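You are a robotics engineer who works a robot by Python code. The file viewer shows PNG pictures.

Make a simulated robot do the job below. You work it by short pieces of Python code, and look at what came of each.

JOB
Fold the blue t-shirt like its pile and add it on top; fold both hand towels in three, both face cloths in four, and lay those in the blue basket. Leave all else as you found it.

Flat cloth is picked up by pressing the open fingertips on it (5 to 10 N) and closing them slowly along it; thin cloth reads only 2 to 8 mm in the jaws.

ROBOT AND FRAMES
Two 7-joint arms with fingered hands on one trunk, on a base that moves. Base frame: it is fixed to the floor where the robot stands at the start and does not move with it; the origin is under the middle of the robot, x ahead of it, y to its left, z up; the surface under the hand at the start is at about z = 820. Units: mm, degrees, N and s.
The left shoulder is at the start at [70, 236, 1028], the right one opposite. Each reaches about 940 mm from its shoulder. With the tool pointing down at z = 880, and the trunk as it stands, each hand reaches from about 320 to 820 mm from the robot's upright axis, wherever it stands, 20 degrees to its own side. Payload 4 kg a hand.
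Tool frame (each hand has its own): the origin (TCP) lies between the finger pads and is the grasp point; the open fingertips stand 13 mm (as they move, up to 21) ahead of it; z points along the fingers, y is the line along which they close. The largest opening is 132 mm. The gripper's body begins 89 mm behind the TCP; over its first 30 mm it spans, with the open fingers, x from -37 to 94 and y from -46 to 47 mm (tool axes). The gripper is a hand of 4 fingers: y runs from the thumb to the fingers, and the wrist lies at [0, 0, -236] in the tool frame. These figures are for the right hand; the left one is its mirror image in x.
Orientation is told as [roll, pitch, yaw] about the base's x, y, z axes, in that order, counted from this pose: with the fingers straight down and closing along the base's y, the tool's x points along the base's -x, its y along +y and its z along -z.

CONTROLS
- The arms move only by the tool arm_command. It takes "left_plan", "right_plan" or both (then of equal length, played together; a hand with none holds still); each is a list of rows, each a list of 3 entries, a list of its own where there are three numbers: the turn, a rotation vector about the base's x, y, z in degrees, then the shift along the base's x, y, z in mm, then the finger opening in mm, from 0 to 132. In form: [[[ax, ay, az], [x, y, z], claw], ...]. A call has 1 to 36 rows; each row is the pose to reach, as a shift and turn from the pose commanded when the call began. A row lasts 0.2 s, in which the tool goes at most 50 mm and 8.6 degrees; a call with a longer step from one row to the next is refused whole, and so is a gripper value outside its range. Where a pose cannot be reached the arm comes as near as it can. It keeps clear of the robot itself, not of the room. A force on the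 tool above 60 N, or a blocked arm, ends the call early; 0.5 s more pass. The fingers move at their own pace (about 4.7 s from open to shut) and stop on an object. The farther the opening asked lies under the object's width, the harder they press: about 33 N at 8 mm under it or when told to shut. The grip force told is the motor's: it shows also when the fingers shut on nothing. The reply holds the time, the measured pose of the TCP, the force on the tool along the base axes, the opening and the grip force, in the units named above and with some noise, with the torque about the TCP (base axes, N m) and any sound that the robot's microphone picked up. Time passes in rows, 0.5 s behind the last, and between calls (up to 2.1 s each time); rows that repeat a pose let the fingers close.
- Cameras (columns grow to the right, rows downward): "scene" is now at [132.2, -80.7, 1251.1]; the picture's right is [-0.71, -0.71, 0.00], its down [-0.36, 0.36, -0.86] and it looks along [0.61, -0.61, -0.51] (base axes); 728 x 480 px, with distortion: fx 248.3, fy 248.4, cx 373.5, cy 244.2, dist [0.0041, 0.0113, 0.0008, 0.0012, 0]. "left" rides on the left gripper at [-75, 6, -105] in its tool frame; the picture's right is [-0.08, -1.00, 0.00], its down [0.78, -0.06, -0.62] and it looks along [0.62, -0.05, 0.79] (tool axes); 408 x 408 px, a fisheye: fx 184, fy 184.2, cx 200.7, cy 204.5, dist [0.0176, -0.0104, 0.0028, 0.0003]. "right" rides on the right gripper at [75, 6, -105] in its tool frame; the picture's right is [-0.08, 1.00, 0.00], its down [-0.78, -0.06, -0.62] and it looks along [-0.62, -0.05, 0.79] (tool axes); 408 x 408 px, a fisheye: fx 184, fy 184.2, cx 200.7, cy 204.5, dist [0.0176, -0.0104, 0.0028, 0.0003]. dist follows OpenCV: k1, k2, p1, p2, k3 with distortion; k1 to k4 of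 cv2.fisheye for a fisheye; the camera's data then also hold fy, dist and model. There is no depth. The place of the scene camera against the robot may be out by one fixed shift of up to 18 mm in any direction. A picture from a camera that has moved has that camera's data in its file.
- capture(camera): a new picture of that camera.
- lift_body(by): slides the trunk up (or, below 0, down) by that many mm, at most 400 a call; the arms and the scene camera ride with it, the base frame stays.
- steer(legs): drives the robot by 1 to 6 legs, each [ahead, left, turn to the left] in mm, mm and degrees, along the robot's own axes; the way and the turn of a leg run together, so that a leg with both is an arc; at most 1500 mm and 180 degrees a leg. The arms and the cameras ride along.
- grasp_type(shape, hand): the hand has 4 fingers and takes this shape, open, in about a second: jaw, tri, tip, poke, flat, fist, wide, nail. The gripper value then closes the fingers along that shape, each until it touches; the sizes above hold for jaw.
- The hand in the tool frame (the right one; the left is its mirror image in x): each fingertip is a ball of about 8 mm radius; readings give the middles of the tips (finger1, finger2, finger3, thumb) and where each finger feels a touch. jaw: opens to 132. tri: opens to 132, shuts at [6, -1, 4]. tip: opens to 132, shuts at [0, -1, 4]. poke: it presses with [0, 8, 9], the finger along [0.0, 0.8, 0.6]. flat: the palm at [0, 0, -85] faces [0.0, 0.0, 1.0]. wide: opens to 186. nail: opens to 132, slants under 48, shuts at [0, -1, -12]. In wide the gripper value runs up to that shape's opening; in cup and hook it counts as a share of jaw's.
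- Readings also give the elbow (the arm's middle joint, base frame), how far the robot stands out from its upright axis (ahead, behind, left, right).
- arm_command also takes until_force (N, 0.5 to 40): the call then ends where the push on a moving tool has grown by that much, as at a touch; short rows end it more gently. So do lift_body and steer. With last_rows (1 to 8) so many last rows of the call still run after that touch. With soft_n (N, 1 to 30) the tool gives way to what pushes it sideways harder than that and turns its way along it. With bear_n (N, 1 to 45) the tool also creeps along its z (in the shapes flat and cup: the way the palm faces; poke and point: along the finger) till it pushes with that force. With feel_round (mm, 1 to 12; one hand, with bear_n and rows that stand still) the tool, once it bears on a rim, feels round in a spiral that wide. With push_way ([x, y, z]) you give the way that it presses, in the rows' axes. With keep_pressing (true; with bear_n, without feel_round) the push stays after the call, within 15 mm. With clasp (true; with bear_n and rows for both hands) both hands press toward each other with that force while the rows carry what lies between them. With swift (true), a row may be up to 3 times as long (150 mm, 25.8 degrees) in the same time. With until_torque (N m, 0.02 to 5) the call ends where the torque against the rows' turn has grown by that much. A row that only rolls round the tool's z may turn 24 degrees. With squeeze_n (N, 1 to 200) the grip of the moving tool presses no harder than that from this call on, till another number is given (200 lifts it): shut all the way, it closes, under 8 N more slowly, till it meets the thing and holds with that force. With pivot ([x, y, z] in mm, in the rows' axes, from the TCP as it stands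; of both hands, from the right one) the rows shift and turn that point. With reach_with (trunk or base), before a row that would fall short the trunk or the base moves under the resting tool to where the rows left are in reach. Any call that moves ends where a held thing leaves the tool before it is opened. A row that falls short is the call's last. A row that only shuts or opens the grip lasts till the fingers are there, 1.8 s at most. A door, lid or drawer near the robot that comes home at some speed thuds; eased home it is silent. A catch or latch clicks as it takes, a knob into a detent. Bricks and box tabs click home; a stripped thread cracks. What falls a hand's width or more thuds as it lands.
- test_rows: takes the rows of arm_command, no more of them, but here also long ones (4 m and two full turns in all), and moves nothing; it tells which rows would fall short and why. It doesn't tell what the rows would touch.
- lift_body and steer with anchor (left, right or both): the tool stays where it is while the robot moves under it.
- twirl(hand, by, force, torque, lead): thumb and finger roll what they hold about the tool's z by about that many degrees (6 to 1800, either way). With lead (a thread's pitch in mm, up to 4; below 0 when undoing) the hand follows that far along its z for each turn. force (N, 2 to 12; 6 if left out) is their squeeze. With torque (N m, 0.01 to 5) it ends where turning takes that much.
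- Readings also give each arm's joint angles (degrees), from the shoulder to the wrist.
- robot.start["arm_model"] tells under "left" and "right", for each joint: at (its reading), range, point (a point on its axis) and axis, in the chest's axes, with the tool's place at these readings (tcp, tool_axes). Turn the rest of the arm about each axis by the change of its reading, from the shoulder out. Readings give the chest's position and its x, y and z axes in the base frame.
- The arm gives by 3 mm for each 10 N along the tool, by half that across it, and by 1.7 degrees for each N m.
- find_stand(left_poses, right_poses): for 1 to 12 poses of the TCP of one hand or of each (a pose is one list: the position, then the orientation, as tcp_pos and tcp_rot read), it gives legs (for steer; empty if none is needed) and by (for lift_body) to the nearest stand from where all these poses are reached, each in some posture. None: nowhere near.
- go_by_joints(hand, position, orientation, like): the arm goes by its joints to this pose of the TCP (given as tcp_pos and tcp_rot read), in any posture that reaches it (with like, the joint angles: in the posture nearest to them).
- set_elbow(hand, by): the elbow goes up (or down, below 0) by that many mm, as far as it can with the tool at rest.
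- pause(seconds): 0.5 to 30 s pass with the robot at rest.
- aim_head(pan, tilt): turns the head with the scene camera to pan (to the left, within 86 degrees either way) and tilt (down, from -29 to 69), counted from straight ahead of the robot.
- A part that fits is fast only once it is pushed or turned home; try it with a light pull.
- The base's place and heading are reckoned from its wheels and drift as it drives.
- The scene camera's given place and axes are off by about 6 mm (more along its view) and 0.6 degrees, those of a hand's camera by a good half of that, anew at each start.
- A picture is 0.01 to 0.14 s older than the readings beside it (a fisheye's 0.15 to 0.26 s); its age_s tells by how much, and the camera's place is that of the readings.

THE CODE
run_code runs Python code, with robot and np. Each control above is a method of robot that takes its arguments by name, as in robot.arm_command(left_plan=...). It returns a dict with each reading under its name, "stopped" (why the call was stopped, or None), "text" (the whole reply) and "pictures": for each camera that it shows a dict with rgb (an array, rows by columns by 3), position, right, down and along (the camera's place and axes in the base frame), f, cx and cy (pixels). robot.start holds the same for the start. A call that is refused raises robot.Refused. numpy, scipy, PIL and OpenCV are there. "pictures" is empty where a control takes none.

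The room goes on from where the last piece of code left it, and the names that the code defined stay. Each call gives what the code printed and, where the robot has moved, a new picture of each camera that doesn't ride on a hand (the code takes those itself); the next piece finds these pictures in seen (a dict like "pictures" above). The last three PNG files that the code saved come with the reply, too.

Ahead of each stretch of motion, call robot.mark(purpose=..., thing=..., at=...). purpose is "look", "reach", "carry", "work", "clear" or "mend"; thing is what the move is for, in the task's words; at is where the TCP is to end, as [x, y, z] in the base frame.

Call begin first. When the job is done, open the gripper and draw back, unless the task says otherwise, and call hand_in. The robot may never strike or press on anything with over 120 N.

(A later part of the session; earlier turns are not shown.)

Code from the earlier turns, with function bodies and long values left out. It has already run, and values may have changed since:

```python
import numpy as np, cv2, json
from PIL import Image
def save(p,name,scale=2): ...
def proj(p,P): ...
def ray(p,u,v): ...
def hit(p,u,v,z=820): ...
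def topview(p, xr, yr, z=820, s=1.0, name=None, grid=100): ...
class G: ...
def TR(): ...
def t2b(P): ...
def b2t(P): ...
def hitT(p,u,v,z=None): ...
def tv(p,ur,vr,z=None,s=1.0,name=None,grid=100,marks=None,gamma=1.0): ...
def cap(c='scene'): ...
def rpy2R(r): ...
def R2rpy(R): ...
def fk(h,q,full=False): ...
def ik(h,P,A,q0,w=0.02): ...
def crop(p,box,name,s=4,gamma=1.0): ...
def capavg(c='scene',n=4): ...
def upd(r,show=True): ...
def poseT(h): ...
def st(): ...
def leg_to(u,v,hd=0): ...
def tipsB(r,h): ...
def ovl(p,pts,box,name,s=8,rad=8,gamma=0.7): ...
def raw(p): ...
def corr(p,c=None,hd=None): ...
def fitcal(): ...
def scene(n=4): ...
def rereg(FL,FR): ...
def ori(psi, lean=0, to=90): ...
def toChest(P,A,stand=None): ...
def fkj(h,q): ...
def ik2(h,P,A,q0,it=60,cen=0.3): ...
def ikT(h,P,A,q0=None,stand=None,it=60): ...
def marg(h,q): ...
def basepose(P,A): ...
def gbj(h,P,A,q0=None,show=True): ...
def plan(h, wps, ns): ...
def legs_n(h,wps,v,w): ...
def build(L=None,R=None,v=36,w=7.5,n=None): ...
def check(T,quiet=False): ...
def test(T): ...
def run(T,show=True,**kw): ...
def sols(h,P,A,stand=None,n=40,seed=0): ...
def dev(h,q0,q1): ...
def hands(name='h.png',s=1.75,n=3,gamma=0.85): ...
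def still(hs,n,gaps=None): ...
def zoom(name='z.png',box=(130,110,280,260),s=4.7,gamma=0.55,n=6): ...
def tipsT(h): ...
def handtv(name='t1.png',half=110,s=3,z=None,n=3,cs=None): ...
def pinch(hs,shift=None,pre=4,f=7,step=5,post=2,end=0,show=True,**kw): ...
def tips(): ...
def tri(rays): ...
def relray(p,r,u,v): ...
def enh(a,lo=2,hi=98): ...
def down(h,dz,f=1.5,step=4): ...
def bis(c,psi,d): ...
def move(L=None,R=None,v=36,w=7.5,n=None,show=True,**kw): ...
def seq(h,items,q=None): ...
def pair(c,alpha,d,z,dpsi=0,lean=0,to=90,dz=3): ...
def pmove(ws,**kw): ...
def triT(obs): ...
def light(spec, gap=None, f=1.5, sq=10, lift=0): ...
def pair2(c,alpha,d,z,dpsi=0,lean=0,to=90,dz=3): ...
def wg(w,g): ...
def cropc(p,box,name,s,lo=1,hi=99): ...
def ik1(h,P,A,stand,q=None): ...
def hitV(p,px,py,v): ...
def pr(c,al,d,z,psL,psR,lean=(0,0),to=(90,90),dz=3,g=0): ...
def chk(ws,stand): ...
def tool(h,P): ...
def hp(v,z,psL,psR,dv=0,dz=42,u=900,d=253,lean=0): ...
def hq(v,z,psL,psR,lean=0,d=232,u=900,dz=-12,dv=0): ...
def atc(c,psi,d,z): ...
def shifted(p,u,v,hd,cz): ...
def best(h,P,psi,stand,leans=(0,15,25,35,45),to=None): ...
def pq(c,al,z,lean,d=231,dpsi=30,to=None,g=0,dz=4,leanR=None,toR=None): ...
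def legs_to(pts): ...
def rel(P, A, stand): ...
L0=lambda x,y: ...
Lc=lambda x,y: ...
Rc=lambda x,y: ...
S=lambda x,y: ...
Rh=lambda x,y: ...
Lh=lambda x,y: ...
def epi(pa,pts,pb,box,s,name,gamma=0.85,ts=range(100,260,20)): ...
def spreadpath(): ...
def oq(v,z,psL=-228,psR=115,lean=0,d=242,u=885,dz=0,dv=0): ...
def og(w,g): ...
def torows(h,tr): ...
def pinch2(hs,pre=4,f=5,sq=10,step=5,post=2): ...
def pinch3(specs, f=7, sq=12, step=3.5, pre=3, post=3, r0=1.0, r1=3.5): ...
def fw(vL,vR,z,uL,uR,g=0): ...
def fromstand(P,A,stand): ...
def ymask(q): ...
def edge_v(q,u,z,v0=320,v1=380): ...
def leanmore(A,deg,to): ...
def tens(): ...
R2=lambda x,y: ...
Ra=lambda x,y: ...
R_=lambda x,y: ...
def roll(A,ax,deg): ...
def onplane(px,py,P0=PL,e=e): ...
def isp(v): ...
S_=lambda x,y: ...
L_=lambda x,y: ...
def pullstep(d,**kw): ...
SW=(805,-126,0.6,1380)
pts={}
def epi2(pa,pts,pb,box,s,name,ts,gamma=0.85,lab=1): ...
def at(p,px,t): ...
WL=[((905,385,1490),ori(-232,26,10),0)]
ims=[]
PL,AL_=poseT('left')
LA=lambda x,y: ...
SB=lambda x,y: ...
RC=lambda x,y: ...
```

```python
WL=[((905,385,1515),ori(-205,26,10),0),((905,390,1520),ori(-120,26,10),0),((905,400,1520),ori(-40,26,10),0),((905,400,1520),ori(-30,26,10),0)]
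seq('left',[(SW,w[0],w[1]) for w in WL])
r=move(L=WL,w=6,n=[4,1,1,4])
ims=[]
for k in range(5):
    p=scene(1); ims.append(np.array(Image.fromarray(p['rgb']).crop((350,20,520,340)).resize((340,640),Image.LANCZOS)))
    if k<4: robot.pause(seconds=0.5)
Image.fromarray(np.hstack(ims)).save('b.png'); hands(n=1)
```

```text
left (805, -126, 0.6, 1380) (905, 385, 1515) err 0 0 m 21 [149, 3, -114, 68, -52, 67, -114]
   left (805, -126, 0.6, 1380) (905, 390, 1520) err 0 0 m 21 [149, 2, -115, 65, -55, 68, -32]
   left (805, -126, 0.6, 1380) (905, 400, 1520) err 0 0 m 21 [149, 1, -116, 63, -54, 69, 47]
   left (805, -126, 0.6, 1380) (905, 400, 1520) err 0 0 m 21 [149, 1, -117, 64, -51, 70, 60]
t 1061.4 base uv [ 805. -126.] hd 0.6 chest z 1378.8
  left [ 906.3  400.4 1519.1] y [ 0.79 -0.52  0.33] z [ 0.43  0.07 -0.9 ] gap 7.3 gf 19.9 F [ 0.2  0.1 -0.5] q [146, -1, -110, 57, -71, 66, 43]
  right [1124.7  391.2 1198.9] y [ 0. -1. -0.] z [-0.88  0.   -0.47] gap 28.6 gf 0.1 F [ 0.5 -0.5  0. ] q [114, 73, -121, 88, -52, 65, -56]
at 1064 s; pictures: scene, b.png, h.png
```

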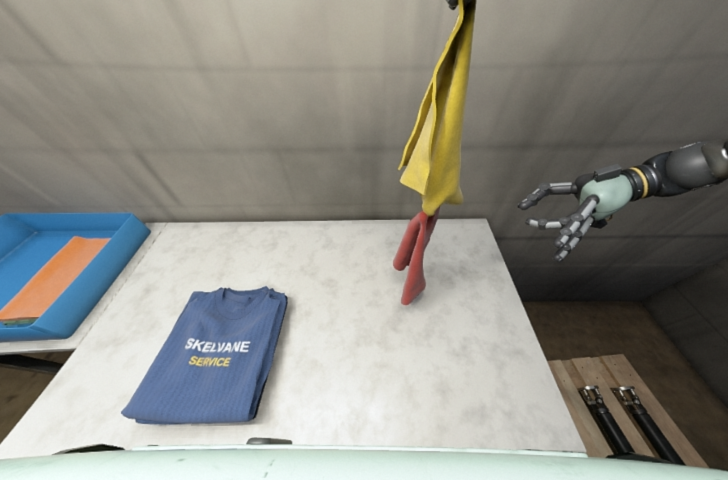

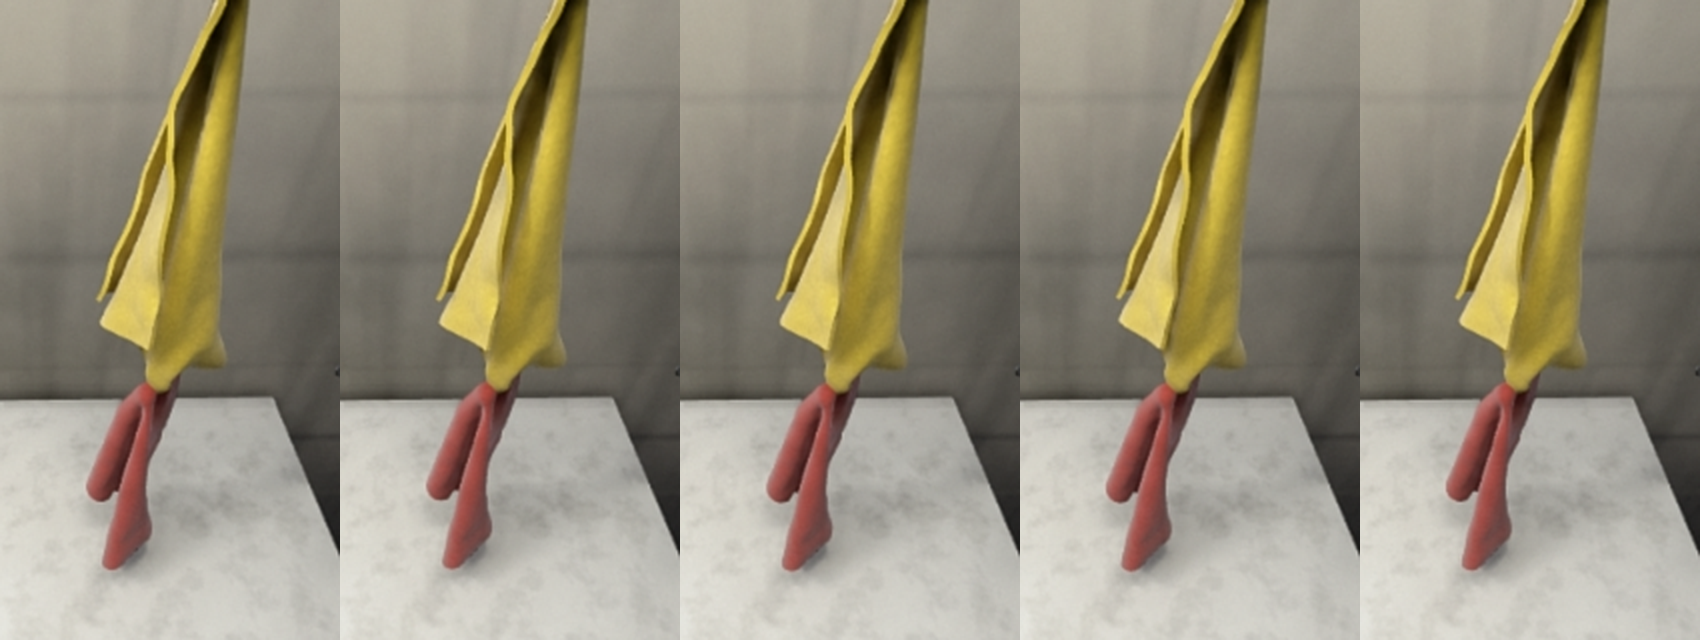

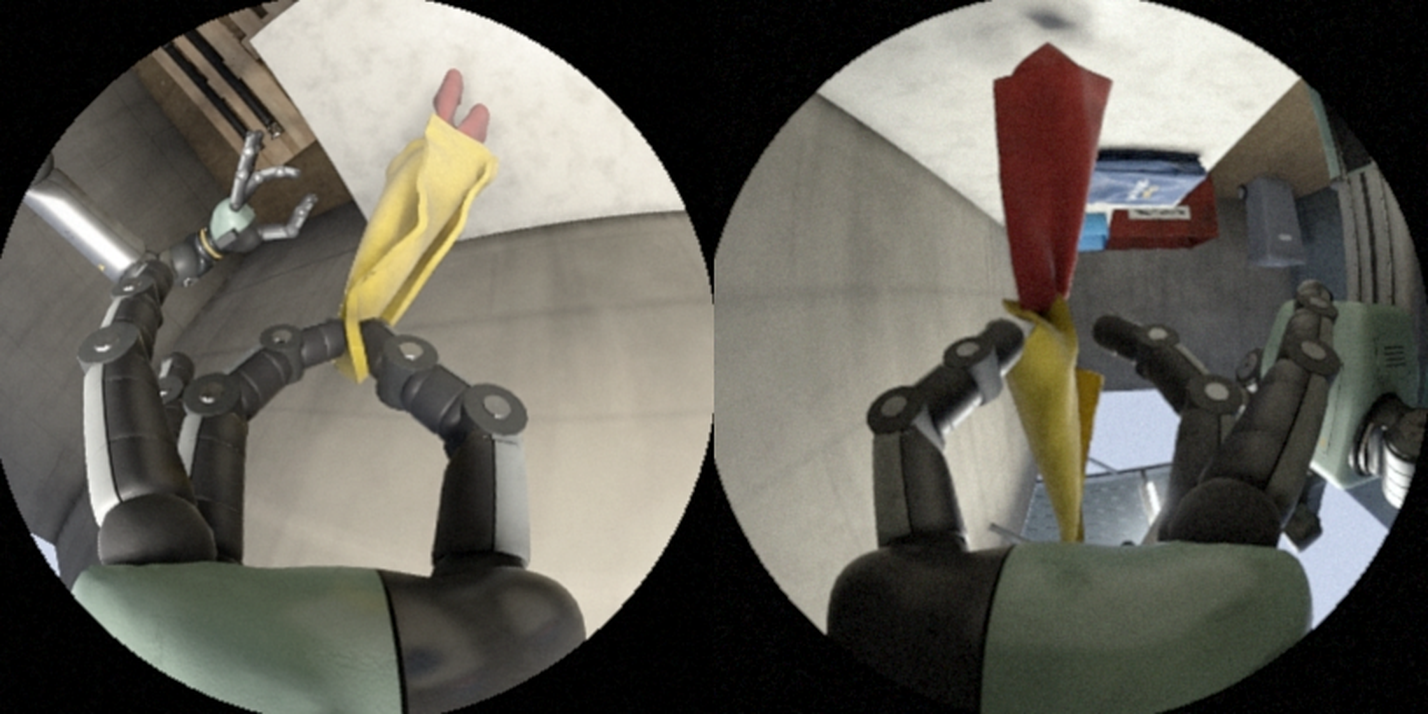

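```python
WL=[((905,400,1515),ori(62,20,20),0),((905,400,1505),ori(66,20,20),0)]
seq('left',[(SW,w[0],w[1]) for w in WL])
r=move(L=WL,w=6,n=[1,4])
ims=[]
for k in range(3):
    p=scene(1); ims.append(np.array(Image.fromarray(p['rgb']).crop((350,20,520,340)).resize((510,960),Image.LANCZOS)))
    if k<2: robot.pause(seconds=0.5)
Image.fromarray(np.hstack(ims)).save('b.png'); hands(n=1)
```

```text
left (805, -126, 0.6, 1380) (905, 400, 1515) err 0 0 m 17 [152, -6, -122, 58, -59, 73, 144]
   left (805, -126, 0.6, 1380) (905, 400, 1505) err 0 0 m 18 [150, -5, -120, 60, -61, 70, 147]
t 1068.4 base uv [ 805. -126.] hd 0.6 chest z 1380.1
  left [ 904.4  400.3 1505.2] y [0.37 0.9  0.24] z [ 0.32  0.12 -0.94] gap 7.3 gf 20.0 F [ 0.2 -0.2 -0.8] q [149, -6, -116, 57, -72, 68, 138]
  right [1125.1  391.1 1198.7] y [ 0. -1. -0.] z [-0.88  0.   -0.47] gap 28.6 gf 0.1 F [ 0.7 -0.5  0.2] q [113, 73, -121, 88, -52, 65, -56]
at 1071 s; pictures: scene, b.png, h.png
```

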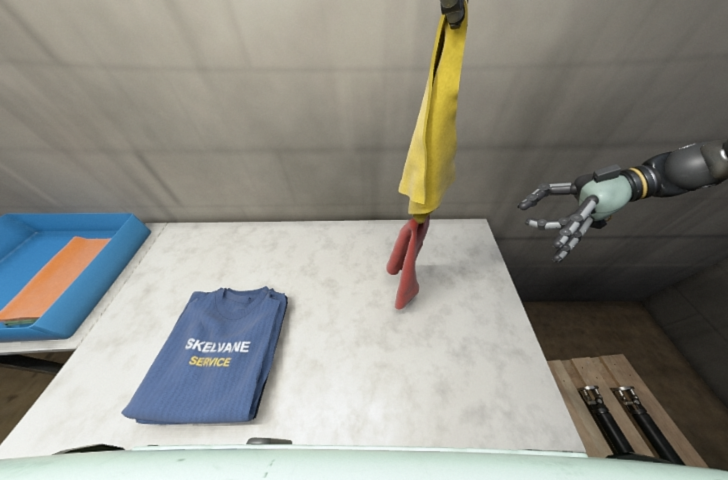

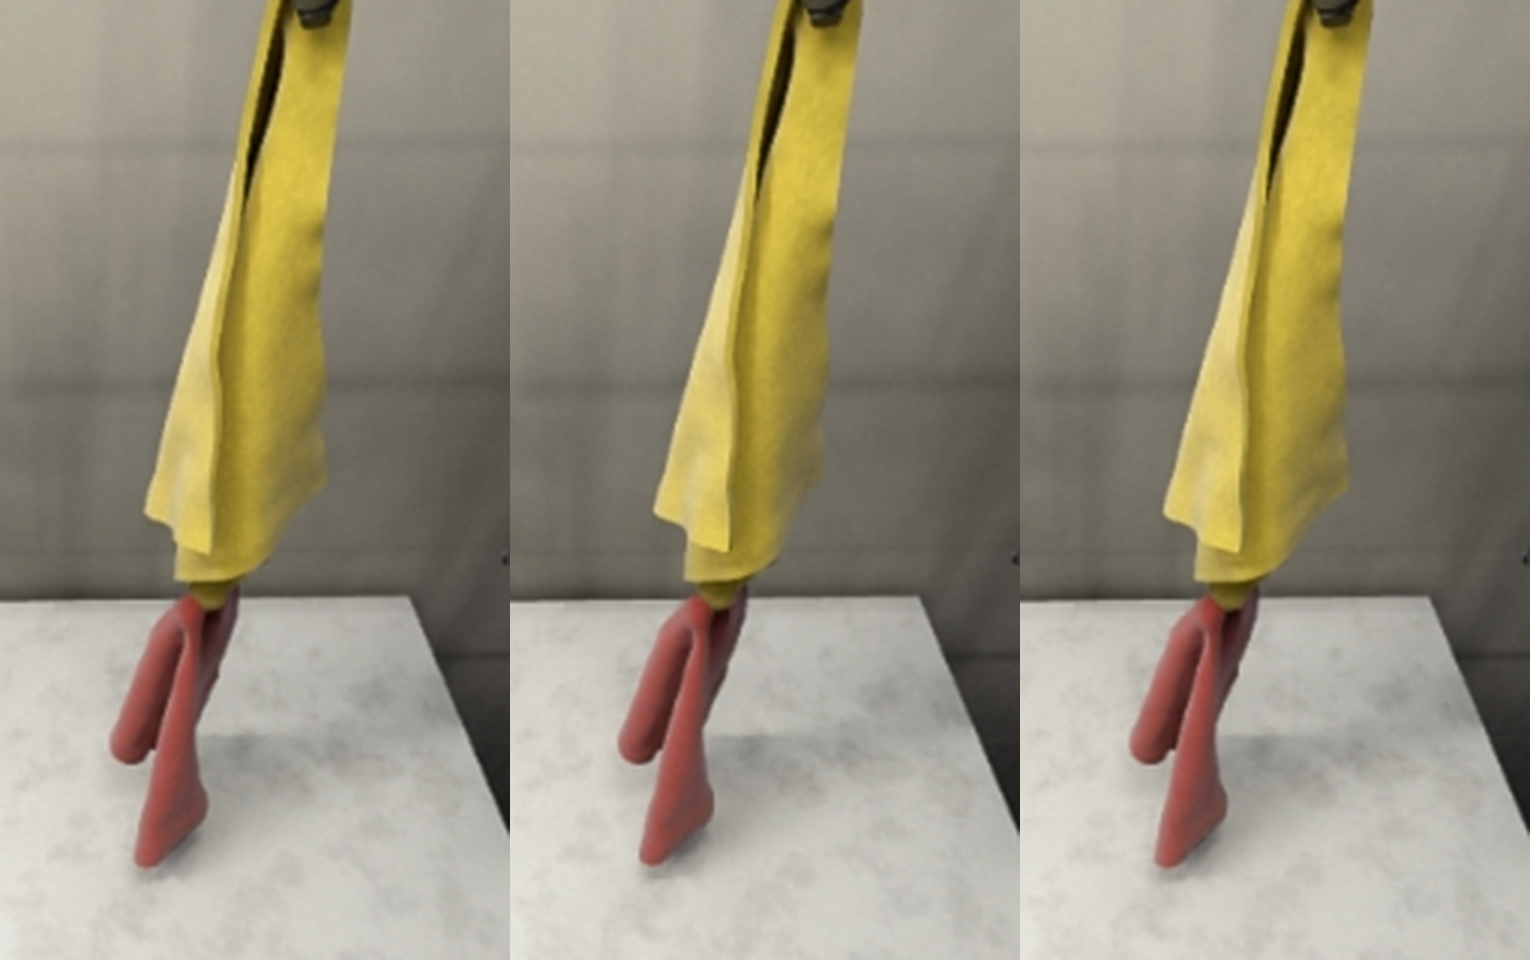

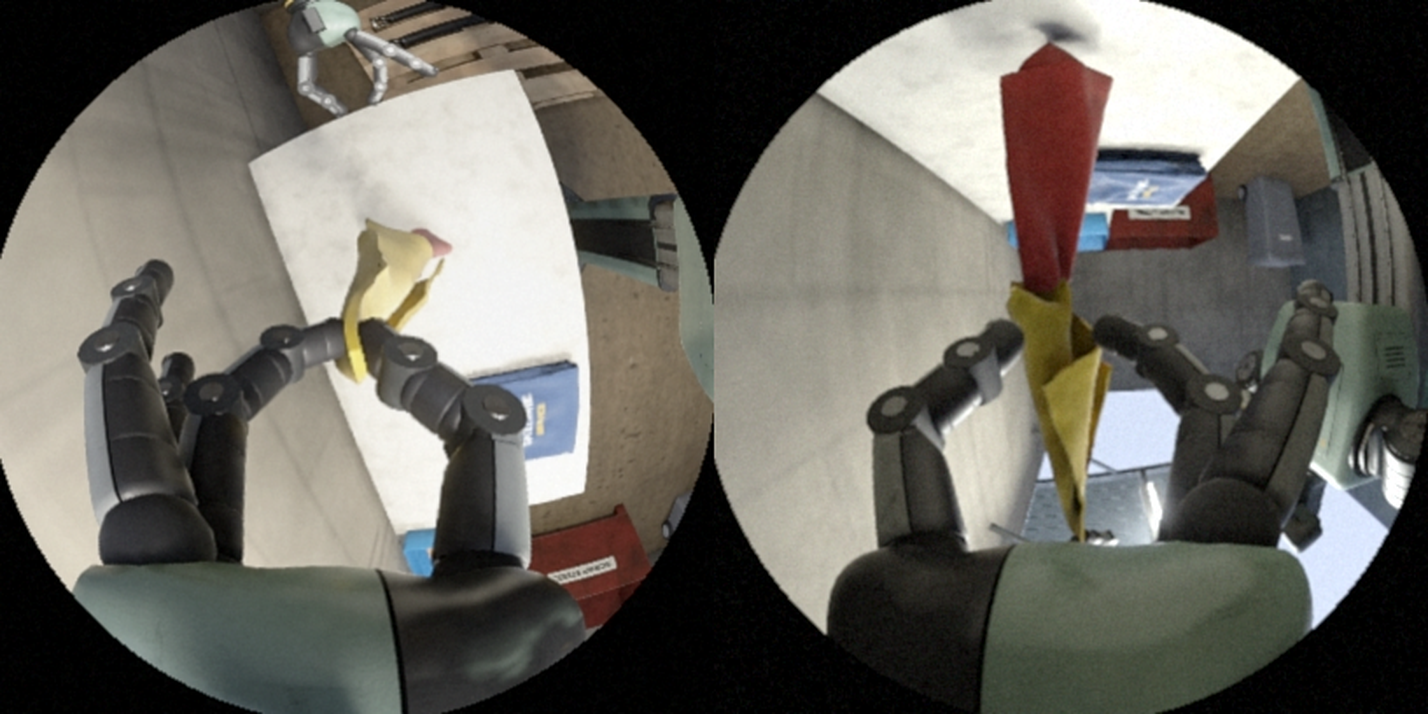

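```python
G.S=scene(6); G.L=capavg('left',6); G.R=capavg('right',6)
crop(G.L,(170,110,280,230),'a.png',9,1.1)
crop(G.S,(380,110,480,240),'b.png',8,0.9)
crop(G.R,(150,140,260,280),'c.png',8,0.7)
```

```text
at 1071 s; pictures: a.png, b.png, c.png
```

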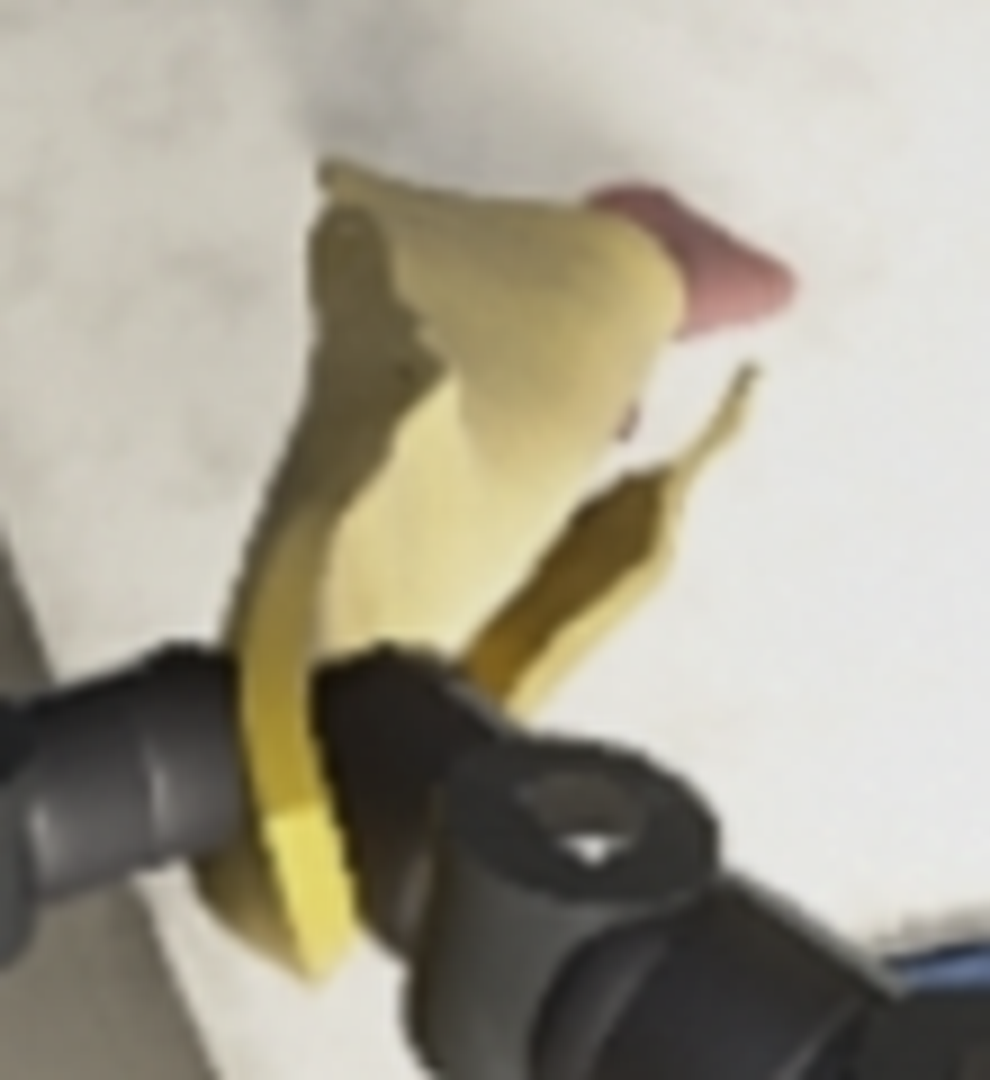

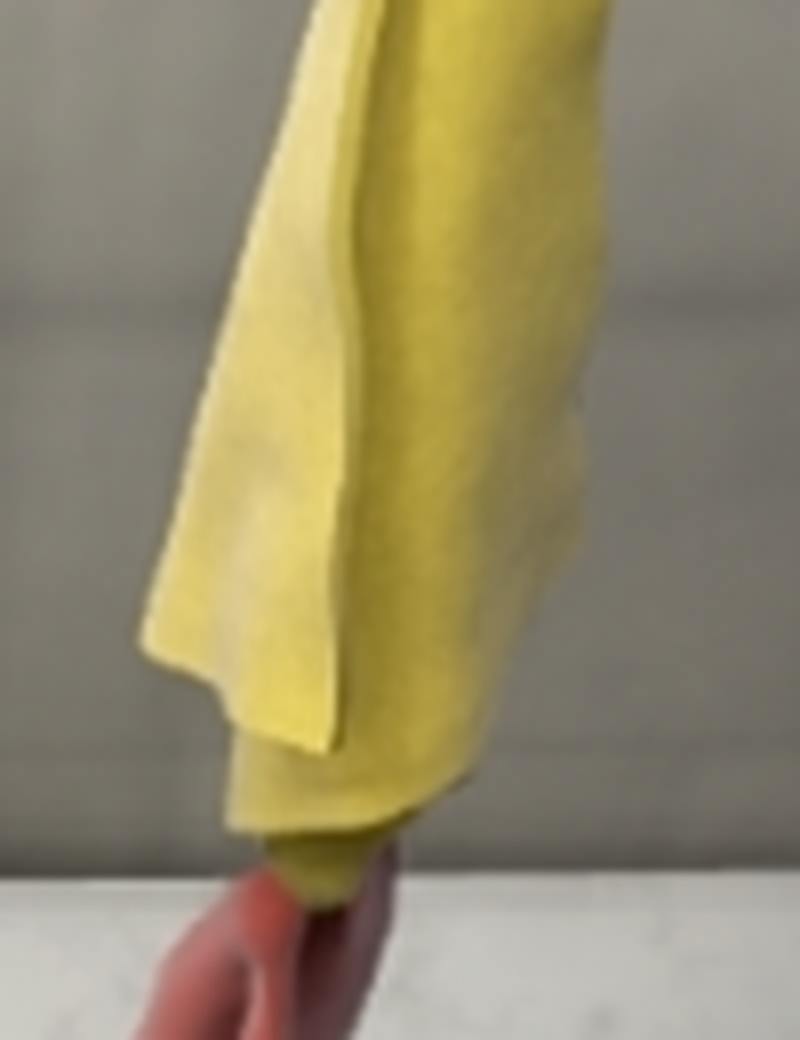

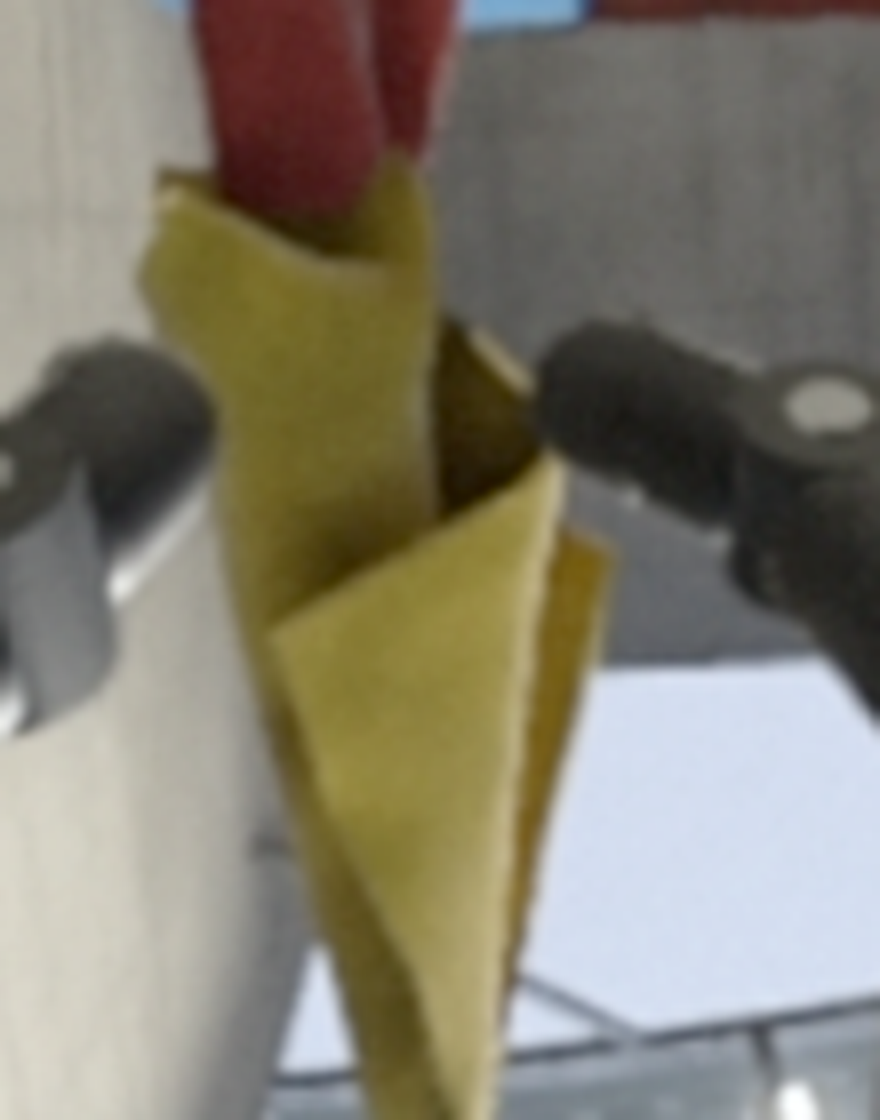

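```python
PL,AL_=poseT('left')
LA=lambda x,y:(170+x/9-.5,110+y/9-.5); SB=lambda x,y:(380+x/8-.5,110+y/8-.5); RC=lambda x,y:(150+x/8-.5,140+y/8-.5)
for nm,obs in [('outer',[(G.L,*LA(757,368)),(G.S,*SB(335,752)),(G.R,*RC(615,550))]),('outerSR',[(G.S,*SB(335,752)),(G.R,*RC(615,550))]),('rim1',[(G.L,*LA(672,462)),(G.S,*SB(228,715))]),('rim2',[(G.L,*LA(590,490)),(G.S,*SB(142,650))]),('inner',[(G.L,*LA(322,168)),(G.R,*RC(272,635))]),('knot',[(G.S,*SB(320,905)),(G.R,*RC(400,155))]),('innerlobe',[(G.L,*LA(680,290)),(G.S,*SB(300,832)),(G.R,*RC(555,440))])]:
    P,e=triT(obs); pts[nm]=P; print(nm,P,np.round(e,1),'dist from pinch',round(np.linalg.norm(P-PL)))
```

```text
outer [ 898.  351. 1257.] [2.4 1.7 1.2] dist from pinch 253
outerSR [ 896.  352. 1257.] [0.3 0.3] dist from pinch 253
rim1 [ 878.  374. 1246.] [3.7 3.7] dist from pinch 262
rim2 [ 868.  396. 1244.] [12.5 12.5] dist from pinch 264
inner [ 967.  428. 1256.] [0.3 0.3] dist from pinch 258
knot [ 912.  397. 1159.] [0.5 0.5] dist from pinch 346
innerlobe [ 906.  363. 1224.] [11.8 12.4  4.8] dist from pinch 284
at 1071 s; pictures: none, as the robot has not moved
```

```python
PL,AL_=poseT('left'); PR,AR_=poseT('right')
for dv,dz in ((0,0),(50,-20),(70,-35)):
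    seq('left',[(SW,(PL+[0,dv,dz]).round(),AL_)])
    for az in (135,148):
        c=np.array([897,352+dv,1257+dz+18]); e=np.array([np.cos(np.radians(az)),np.sin(np.radians(az)),0])
        seq('right',[(SW,(c-75*e).round(),ori(az+90,72,az)),(SW,(c+18*e).round(),ori(az+90,72,az))])
```

```text
left (805, -126, 0.6, 1380) [ 904.  400. 1505.] err 0 0 m 18 [151, -5, -120, 60, -61, 70, 147]
   right (805, -126, 0.6, 1380) [ 950.  299. 1275.] err 51 8 m 1 [169, 130, -146, 143, -60, 8, -10]
   right (805, -126, 0.6, 1380) [ 884.  365. 1275.] err 16 2 m 1 [135, 67, -146, 143, 1, -20, 8]
   right (805, -126, 0.6, 1380) [ 961.  312. 1275.] err 6 1 m 1 [129, 101, -127, 143, -26, 12, -6]
   right (805, -126, 0.6, 1380) [ 882.  362. 1275.] err 0 0 m 4 [106, 78, -110, 140, -12, -4, 0]
   left (805, -126, 0.6, 1380) [ 904.  450. 1485.] err 0 0 m 13 [146, -10, -128, 51, -55, 74, 146]
   right (805, -126, 0.6, 1380) [ 950.  349. 1255.] err 16 2 m 1 [109, 91, -117, 143, -12, -7, -4]
   right (805, -126, 0.6, 1380) [ 884.  415. 1255.] err 0 0 m 7 [98, 71, -107, 137, -10, -22, 2]
   right (805, -126, 0.6, 1380) [ 961.  362. 1255.] err 0 0 m 8 [97, 91, -104, 136, -15, 10, -8]
   right (805, -126, 0.6, 1380) [ 882.  412. 1255.] err 0 0 m 14 [92, 73, -99, 130, -12, -1, -4]
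   left (805, -126, 0.6, 1380) [ 904.  470. 1470.] err 0 0 m 12 [143, -11, -130, 48, -52, 75, 146]
   right (805, -126, 0.6, 1380) [ 950.  369. 1240.] err 1 0 m 1 [102, 89, -114, 143, -9, -12, -6]
   right (805, -126, 0.6, 1380) [ 884.  435. 1240.] err 0 0 m 11 [94, 69, -105, 133, -8, -20, 0]
   right (805, -126, 0.6, 1380) [ 961.  382. 1240.] err 0 0 m 12 [94, 87, -104, 132, -12, 10, -10]
   right (805, -126, 0.6, 1380) [ 882.  432. 1240.] err 0 0 m 18 [90, 70, -99, 126, -11, 0, -6]
at 1071 s; pictures: none, as the robot has not moved
```

```python
robot.mark(purpose='reach',thing='yellow face cloth second corner',at=t2b((882,432,1240)).tolist())
r=move(L=[((904,462,1500),AL_,0),((904,470,1470),AL_,0)],R=[((1060,372,1225),ori(255,68,165),26),((972,372,1240),ori(238,72,148),24)],v=16)
robot.pause(seconds=0.6)
G.S=scene(5); G.L=capavg('left',5); G.R=capavg('right',5)
crop(G.L,(150,90,300,240),'a.png',6,1.1)
crop(G.S,(370,110,520,280),'b.png',6,0.9)
crop(G.R,(80,60,340,340),'c.png',3.6,0.8)
```

```text
t 1074.1 base uv [ 805. -126.] hd 0.6 chest z 1380.1
  left [ 904.   469.9 1470.4] y [0.37 0.9  0.23] z [ 0.32  0.12 -0.94] gap 7.3 gf 20.4 F [ 0.3 -0.2 -0.8] q [142, -13, -129, 44, -64, 75, 136]
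  right [ 971.9  371.3 1240.8] y [-0.53 -0.85  0.  ] z [-0.81  0.5  -0.31] gap 25.7 gf 0.0 F [ 0.9 -0.6  0.1] q [102, 90, -110, 134, -14, 12, -10]
at 1076 s; pictures: scene, a.png, b.png, c.png
```

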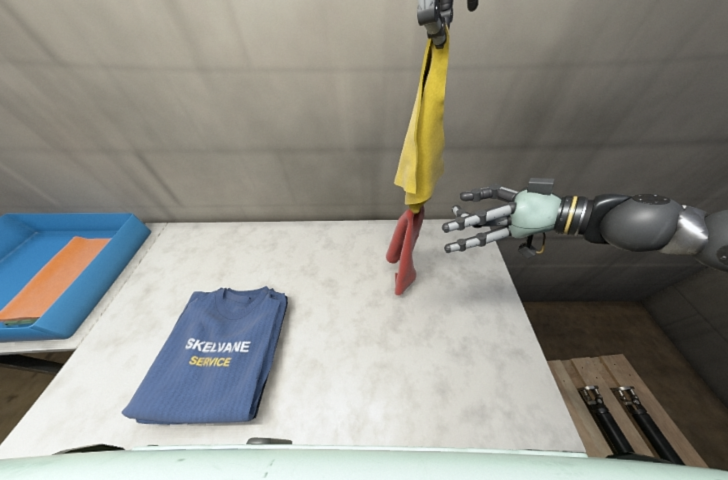

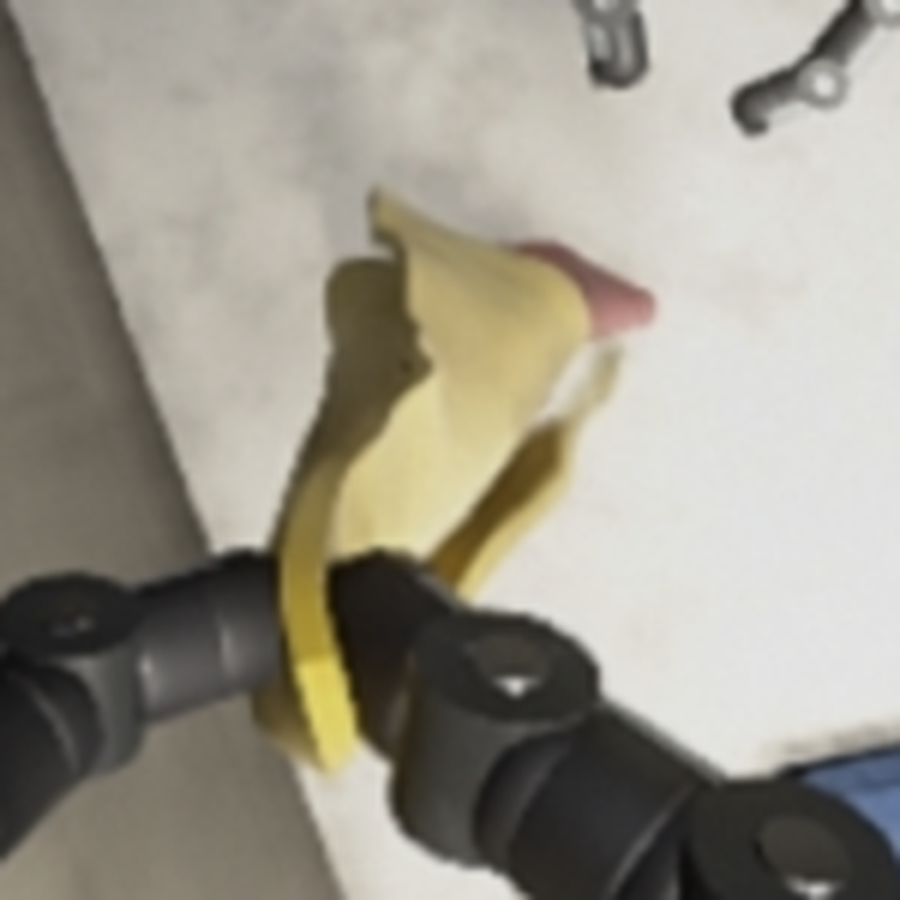

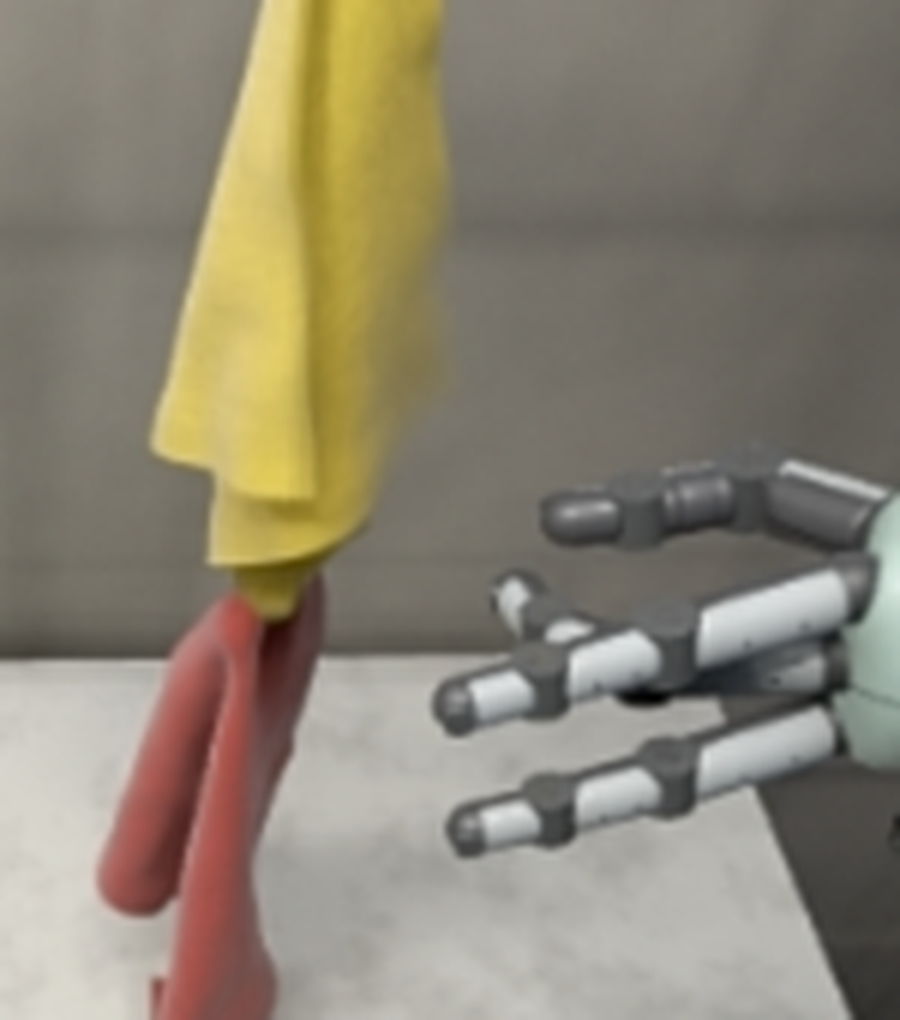

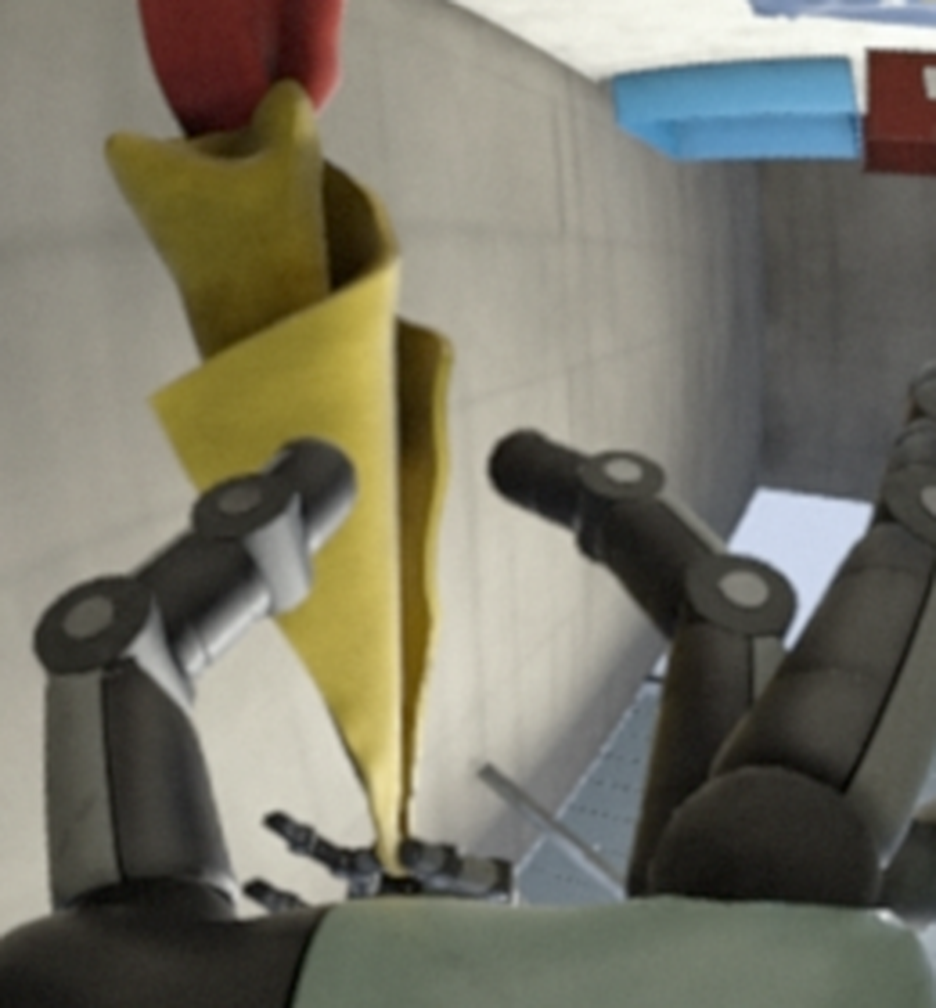

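```python
LA=lambda x,y:(150+x/6-.5,90+y/6-.5); SB=lambda x,y:(370+x/6-.5,110+y/6-.5); RC=lambda x,y:(80+x/3.6-.5,60+y/3.6-.5)
for nm,obs in [('outer',[(G.L,*LA(617,350)),(G.S,*SB(312,498)),(G.R,*RC(450,350))]),('outerSR',[(G.S,*SB(312,498)),(G.R,*RC(450,350))]),('rim1',[(G.L,*LA(565,425)),(G.S,*SB(215,470))])]:
    P,e=triT(obs); pts[nm]=P; print(nm,P,np.round(e,1),tool('right',P))
for t in range(160,240,15): print(t,at(G.R,RC(450,350),t),at(G.R,RC(398,400),t))
```

```text
outer [ 905.  415. 1224.] [3.4 4.7 6.7] [-9. -2. 81.]
outerSR [ 905.  412. 1225.] [5.3 5.3] [-9.  1. 79.]
rim1 [ 881.  443. 1217.] [3.4 3.4] [-13. -13. 117.]
160 [ 939.  387. 1218.] [ 947.  397. 1228.]
175 [ 926.  395. 1219.] [ 935.  406. 1231.]
190 [ 913.  403. 1220.] [ 924.  415. 1233.]
205 [ 901.  411. 1221.] [ 912.  424. 1235.]
220 [ 888.  419. 1223.] [ 900.  433. 1238.]
235 [ 875.  427. 1224.] [ 888.  442. 1240.]
at 1076 s; pictures: none, as the robot has not moved
```

```python
A=ori(232,72,142)
r=move(R=[((925,396,1243),ori(235,72,145),23),((889,423,1243),A,23)],v=16)
G.S=scene(2); G.R=capavg('right',2); G.L=capavg('left',2)
crop(G.L,(150,90,300,240),'a.png',6,1.1)
crop(G.S,(370,110,520,280),'b.png',6,0.9)
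crop(G.R,(80,60,340,340),'c.png',3.6,0.8)
```

```text
t 1079.2 base uv [ 805. -126.] hd 0.6 chest z 1381.3
  left [ 904.4  469.4 1470.4] y [0.37 0.9  0.23] z [ 0.32  0.12 -0.94] gap 7.3 gf 19.7 F [ 0.1  0.3 -0.7] q [142, -13, -128, 44, -64, 74, 136]
  right [ 888.6  423.  1243.3] y [-0.61 -0.79 -0.  ] z [-0.75  0.59 -0.3 ] gap 22.9 gf 0.1 F [ 0.8 -0.7 -0.2] q [100, 71, -111, 132, -6, -10, -3]
at 1080 s; pictures: scene, a.png, b.png, c.png
```

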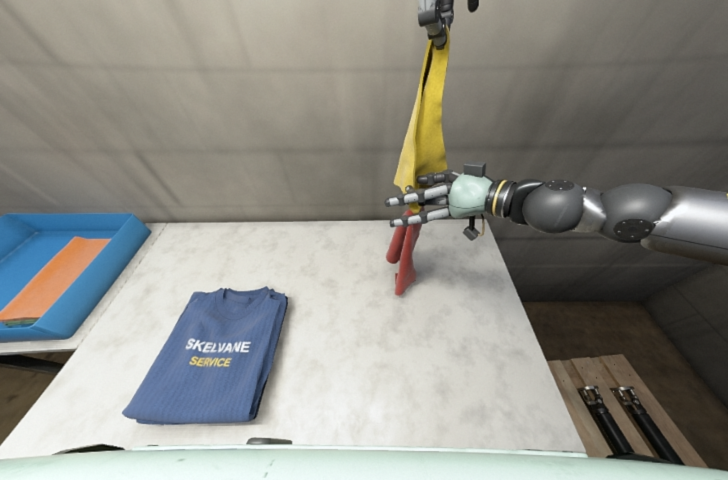

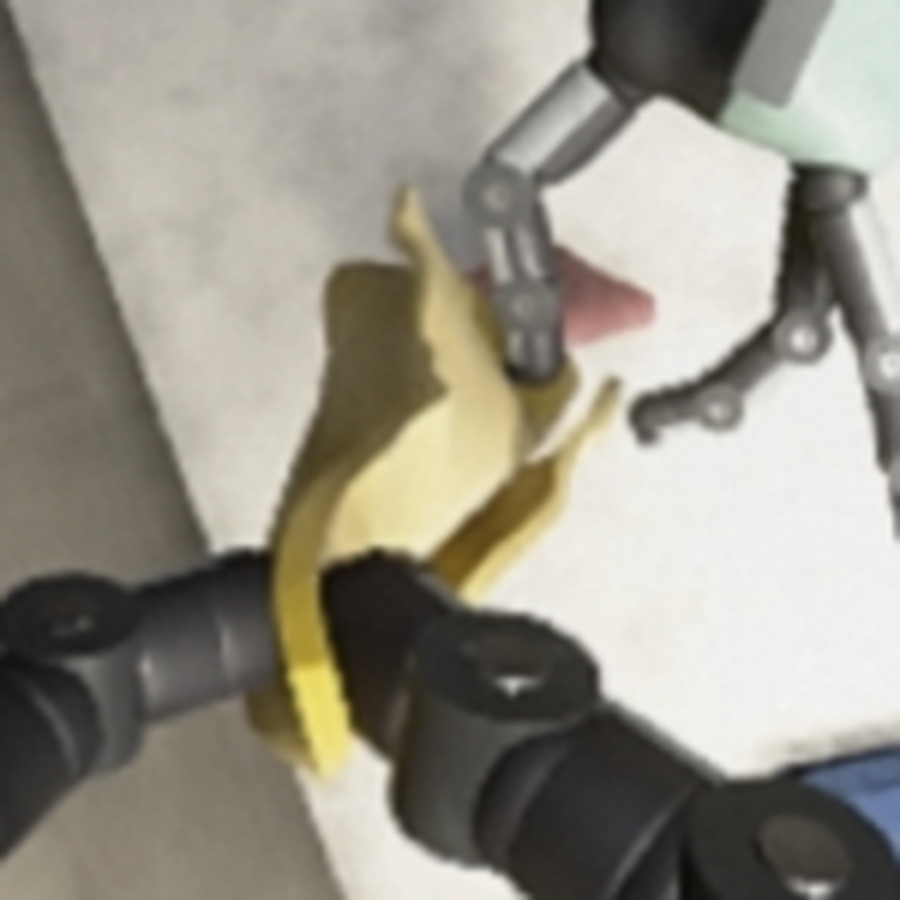

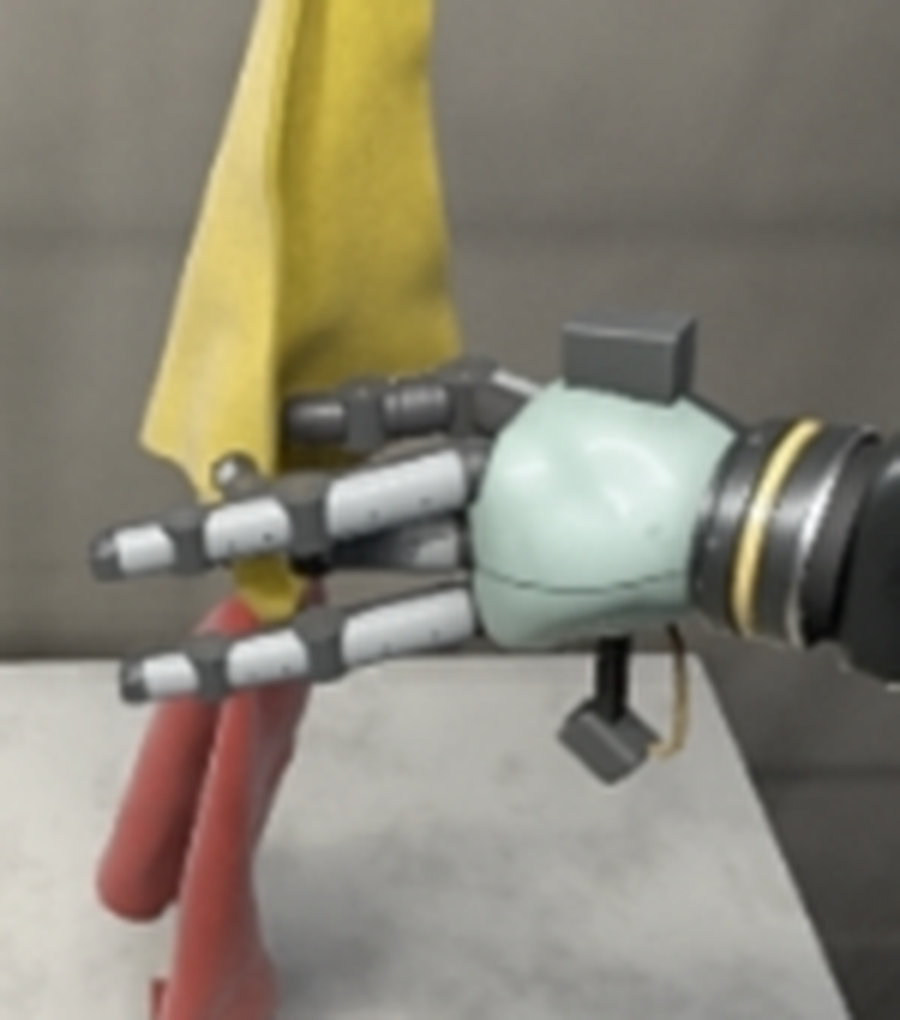

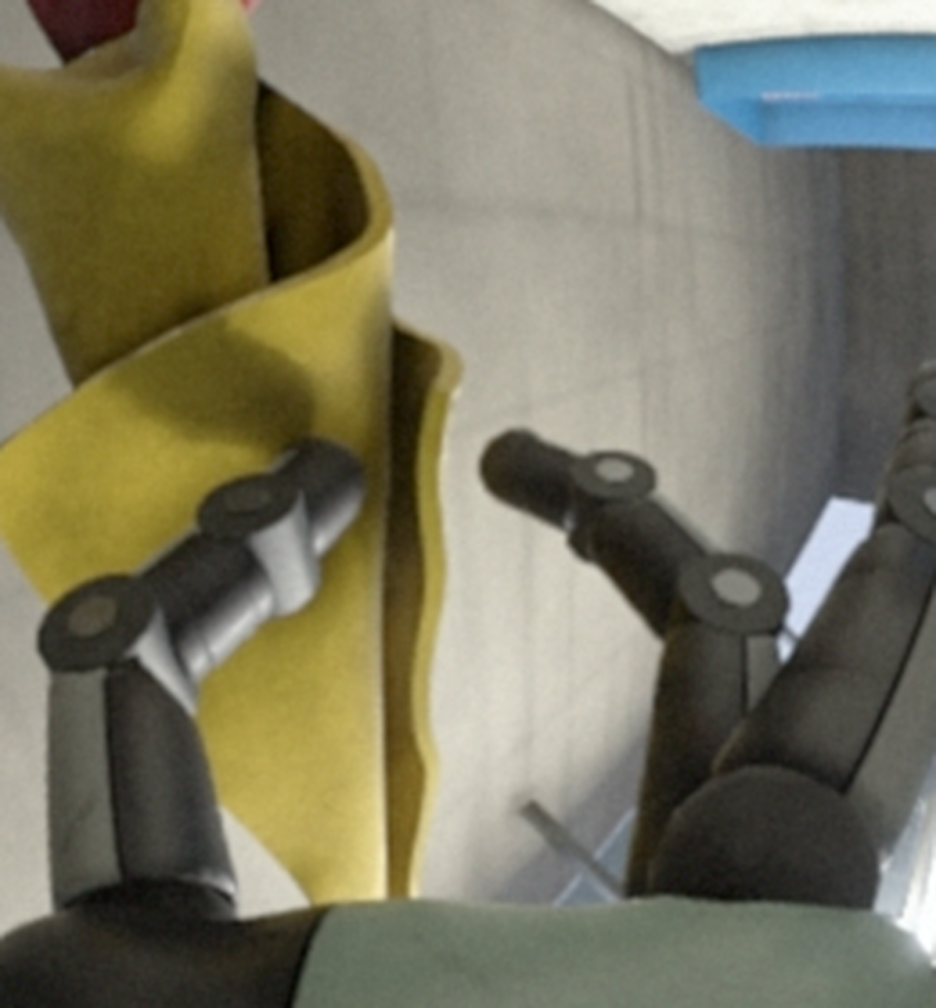

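```python
P,e=triT([(G.L,*LA(615,378)),(G.R,*RC(447,392))]); print(P,e,tool('right',P))
P2,e=triT([(G.L,*LA(617,378)),(G.S,*SB(268,490))]); print(P2,e,tool('right',P2))
PR,AR_=poseT('right')
d=np.array([np.cos(np.radians(132)),np.sin(np.radians(132)),0])
tgt=np.array(P,float)+d*16+[0,0,20]; print(tgt)
```

```text
[ 894.  419. 1224.] [3.8, 3.8] [20. -0. -1.]
[ 895.  422. 1227.] [1.7, 1.7] [17. -3. -0.]
[ 883.2939103   430.89031721 1244.        ]
at 1080 s; pictures: none, as the robot has not moved
```

```python
tgt=np.array([882,432,1245.])
r=move(R=[(tgt,AR_,21),(tgt,AR_,0),(tgt,AR_,0)],n=[2,5,3],squeeze_n=20)
G.S=scene(2); G.R=capavg('right',2); G.L=capavg('left',2)
crop(G.L,(150,90,300,240),'a.png',6,1.1)
crop(G.R,(80,60,340,340),'c.png',3.6,0.8)
```

```text
t 1084.3 base uv [ 805. -126.] hd 0.6 chest z 1381.3
  left [ 904.1  469.6 1470.3] y [0.37 0.9  0.23] z [ 0.32  0.12 -0.94] gap 7.3 gf 19.9 F [ 0.1  0.  -0.6] q [142, -13, -128, 44, -64, 74, 136]
  right [ 882.1  432.4 1244.6] y [-0.61 -0.79 -0.  ] z [-0.75  0.58 -0.31] gap 8.1 gf 20.0 F [ 0.8 -0.8  0. ] q [100, 69, -111, 131, -7, -10, -2]
at 1085 s; pictures: scene, a.png, c.png
```

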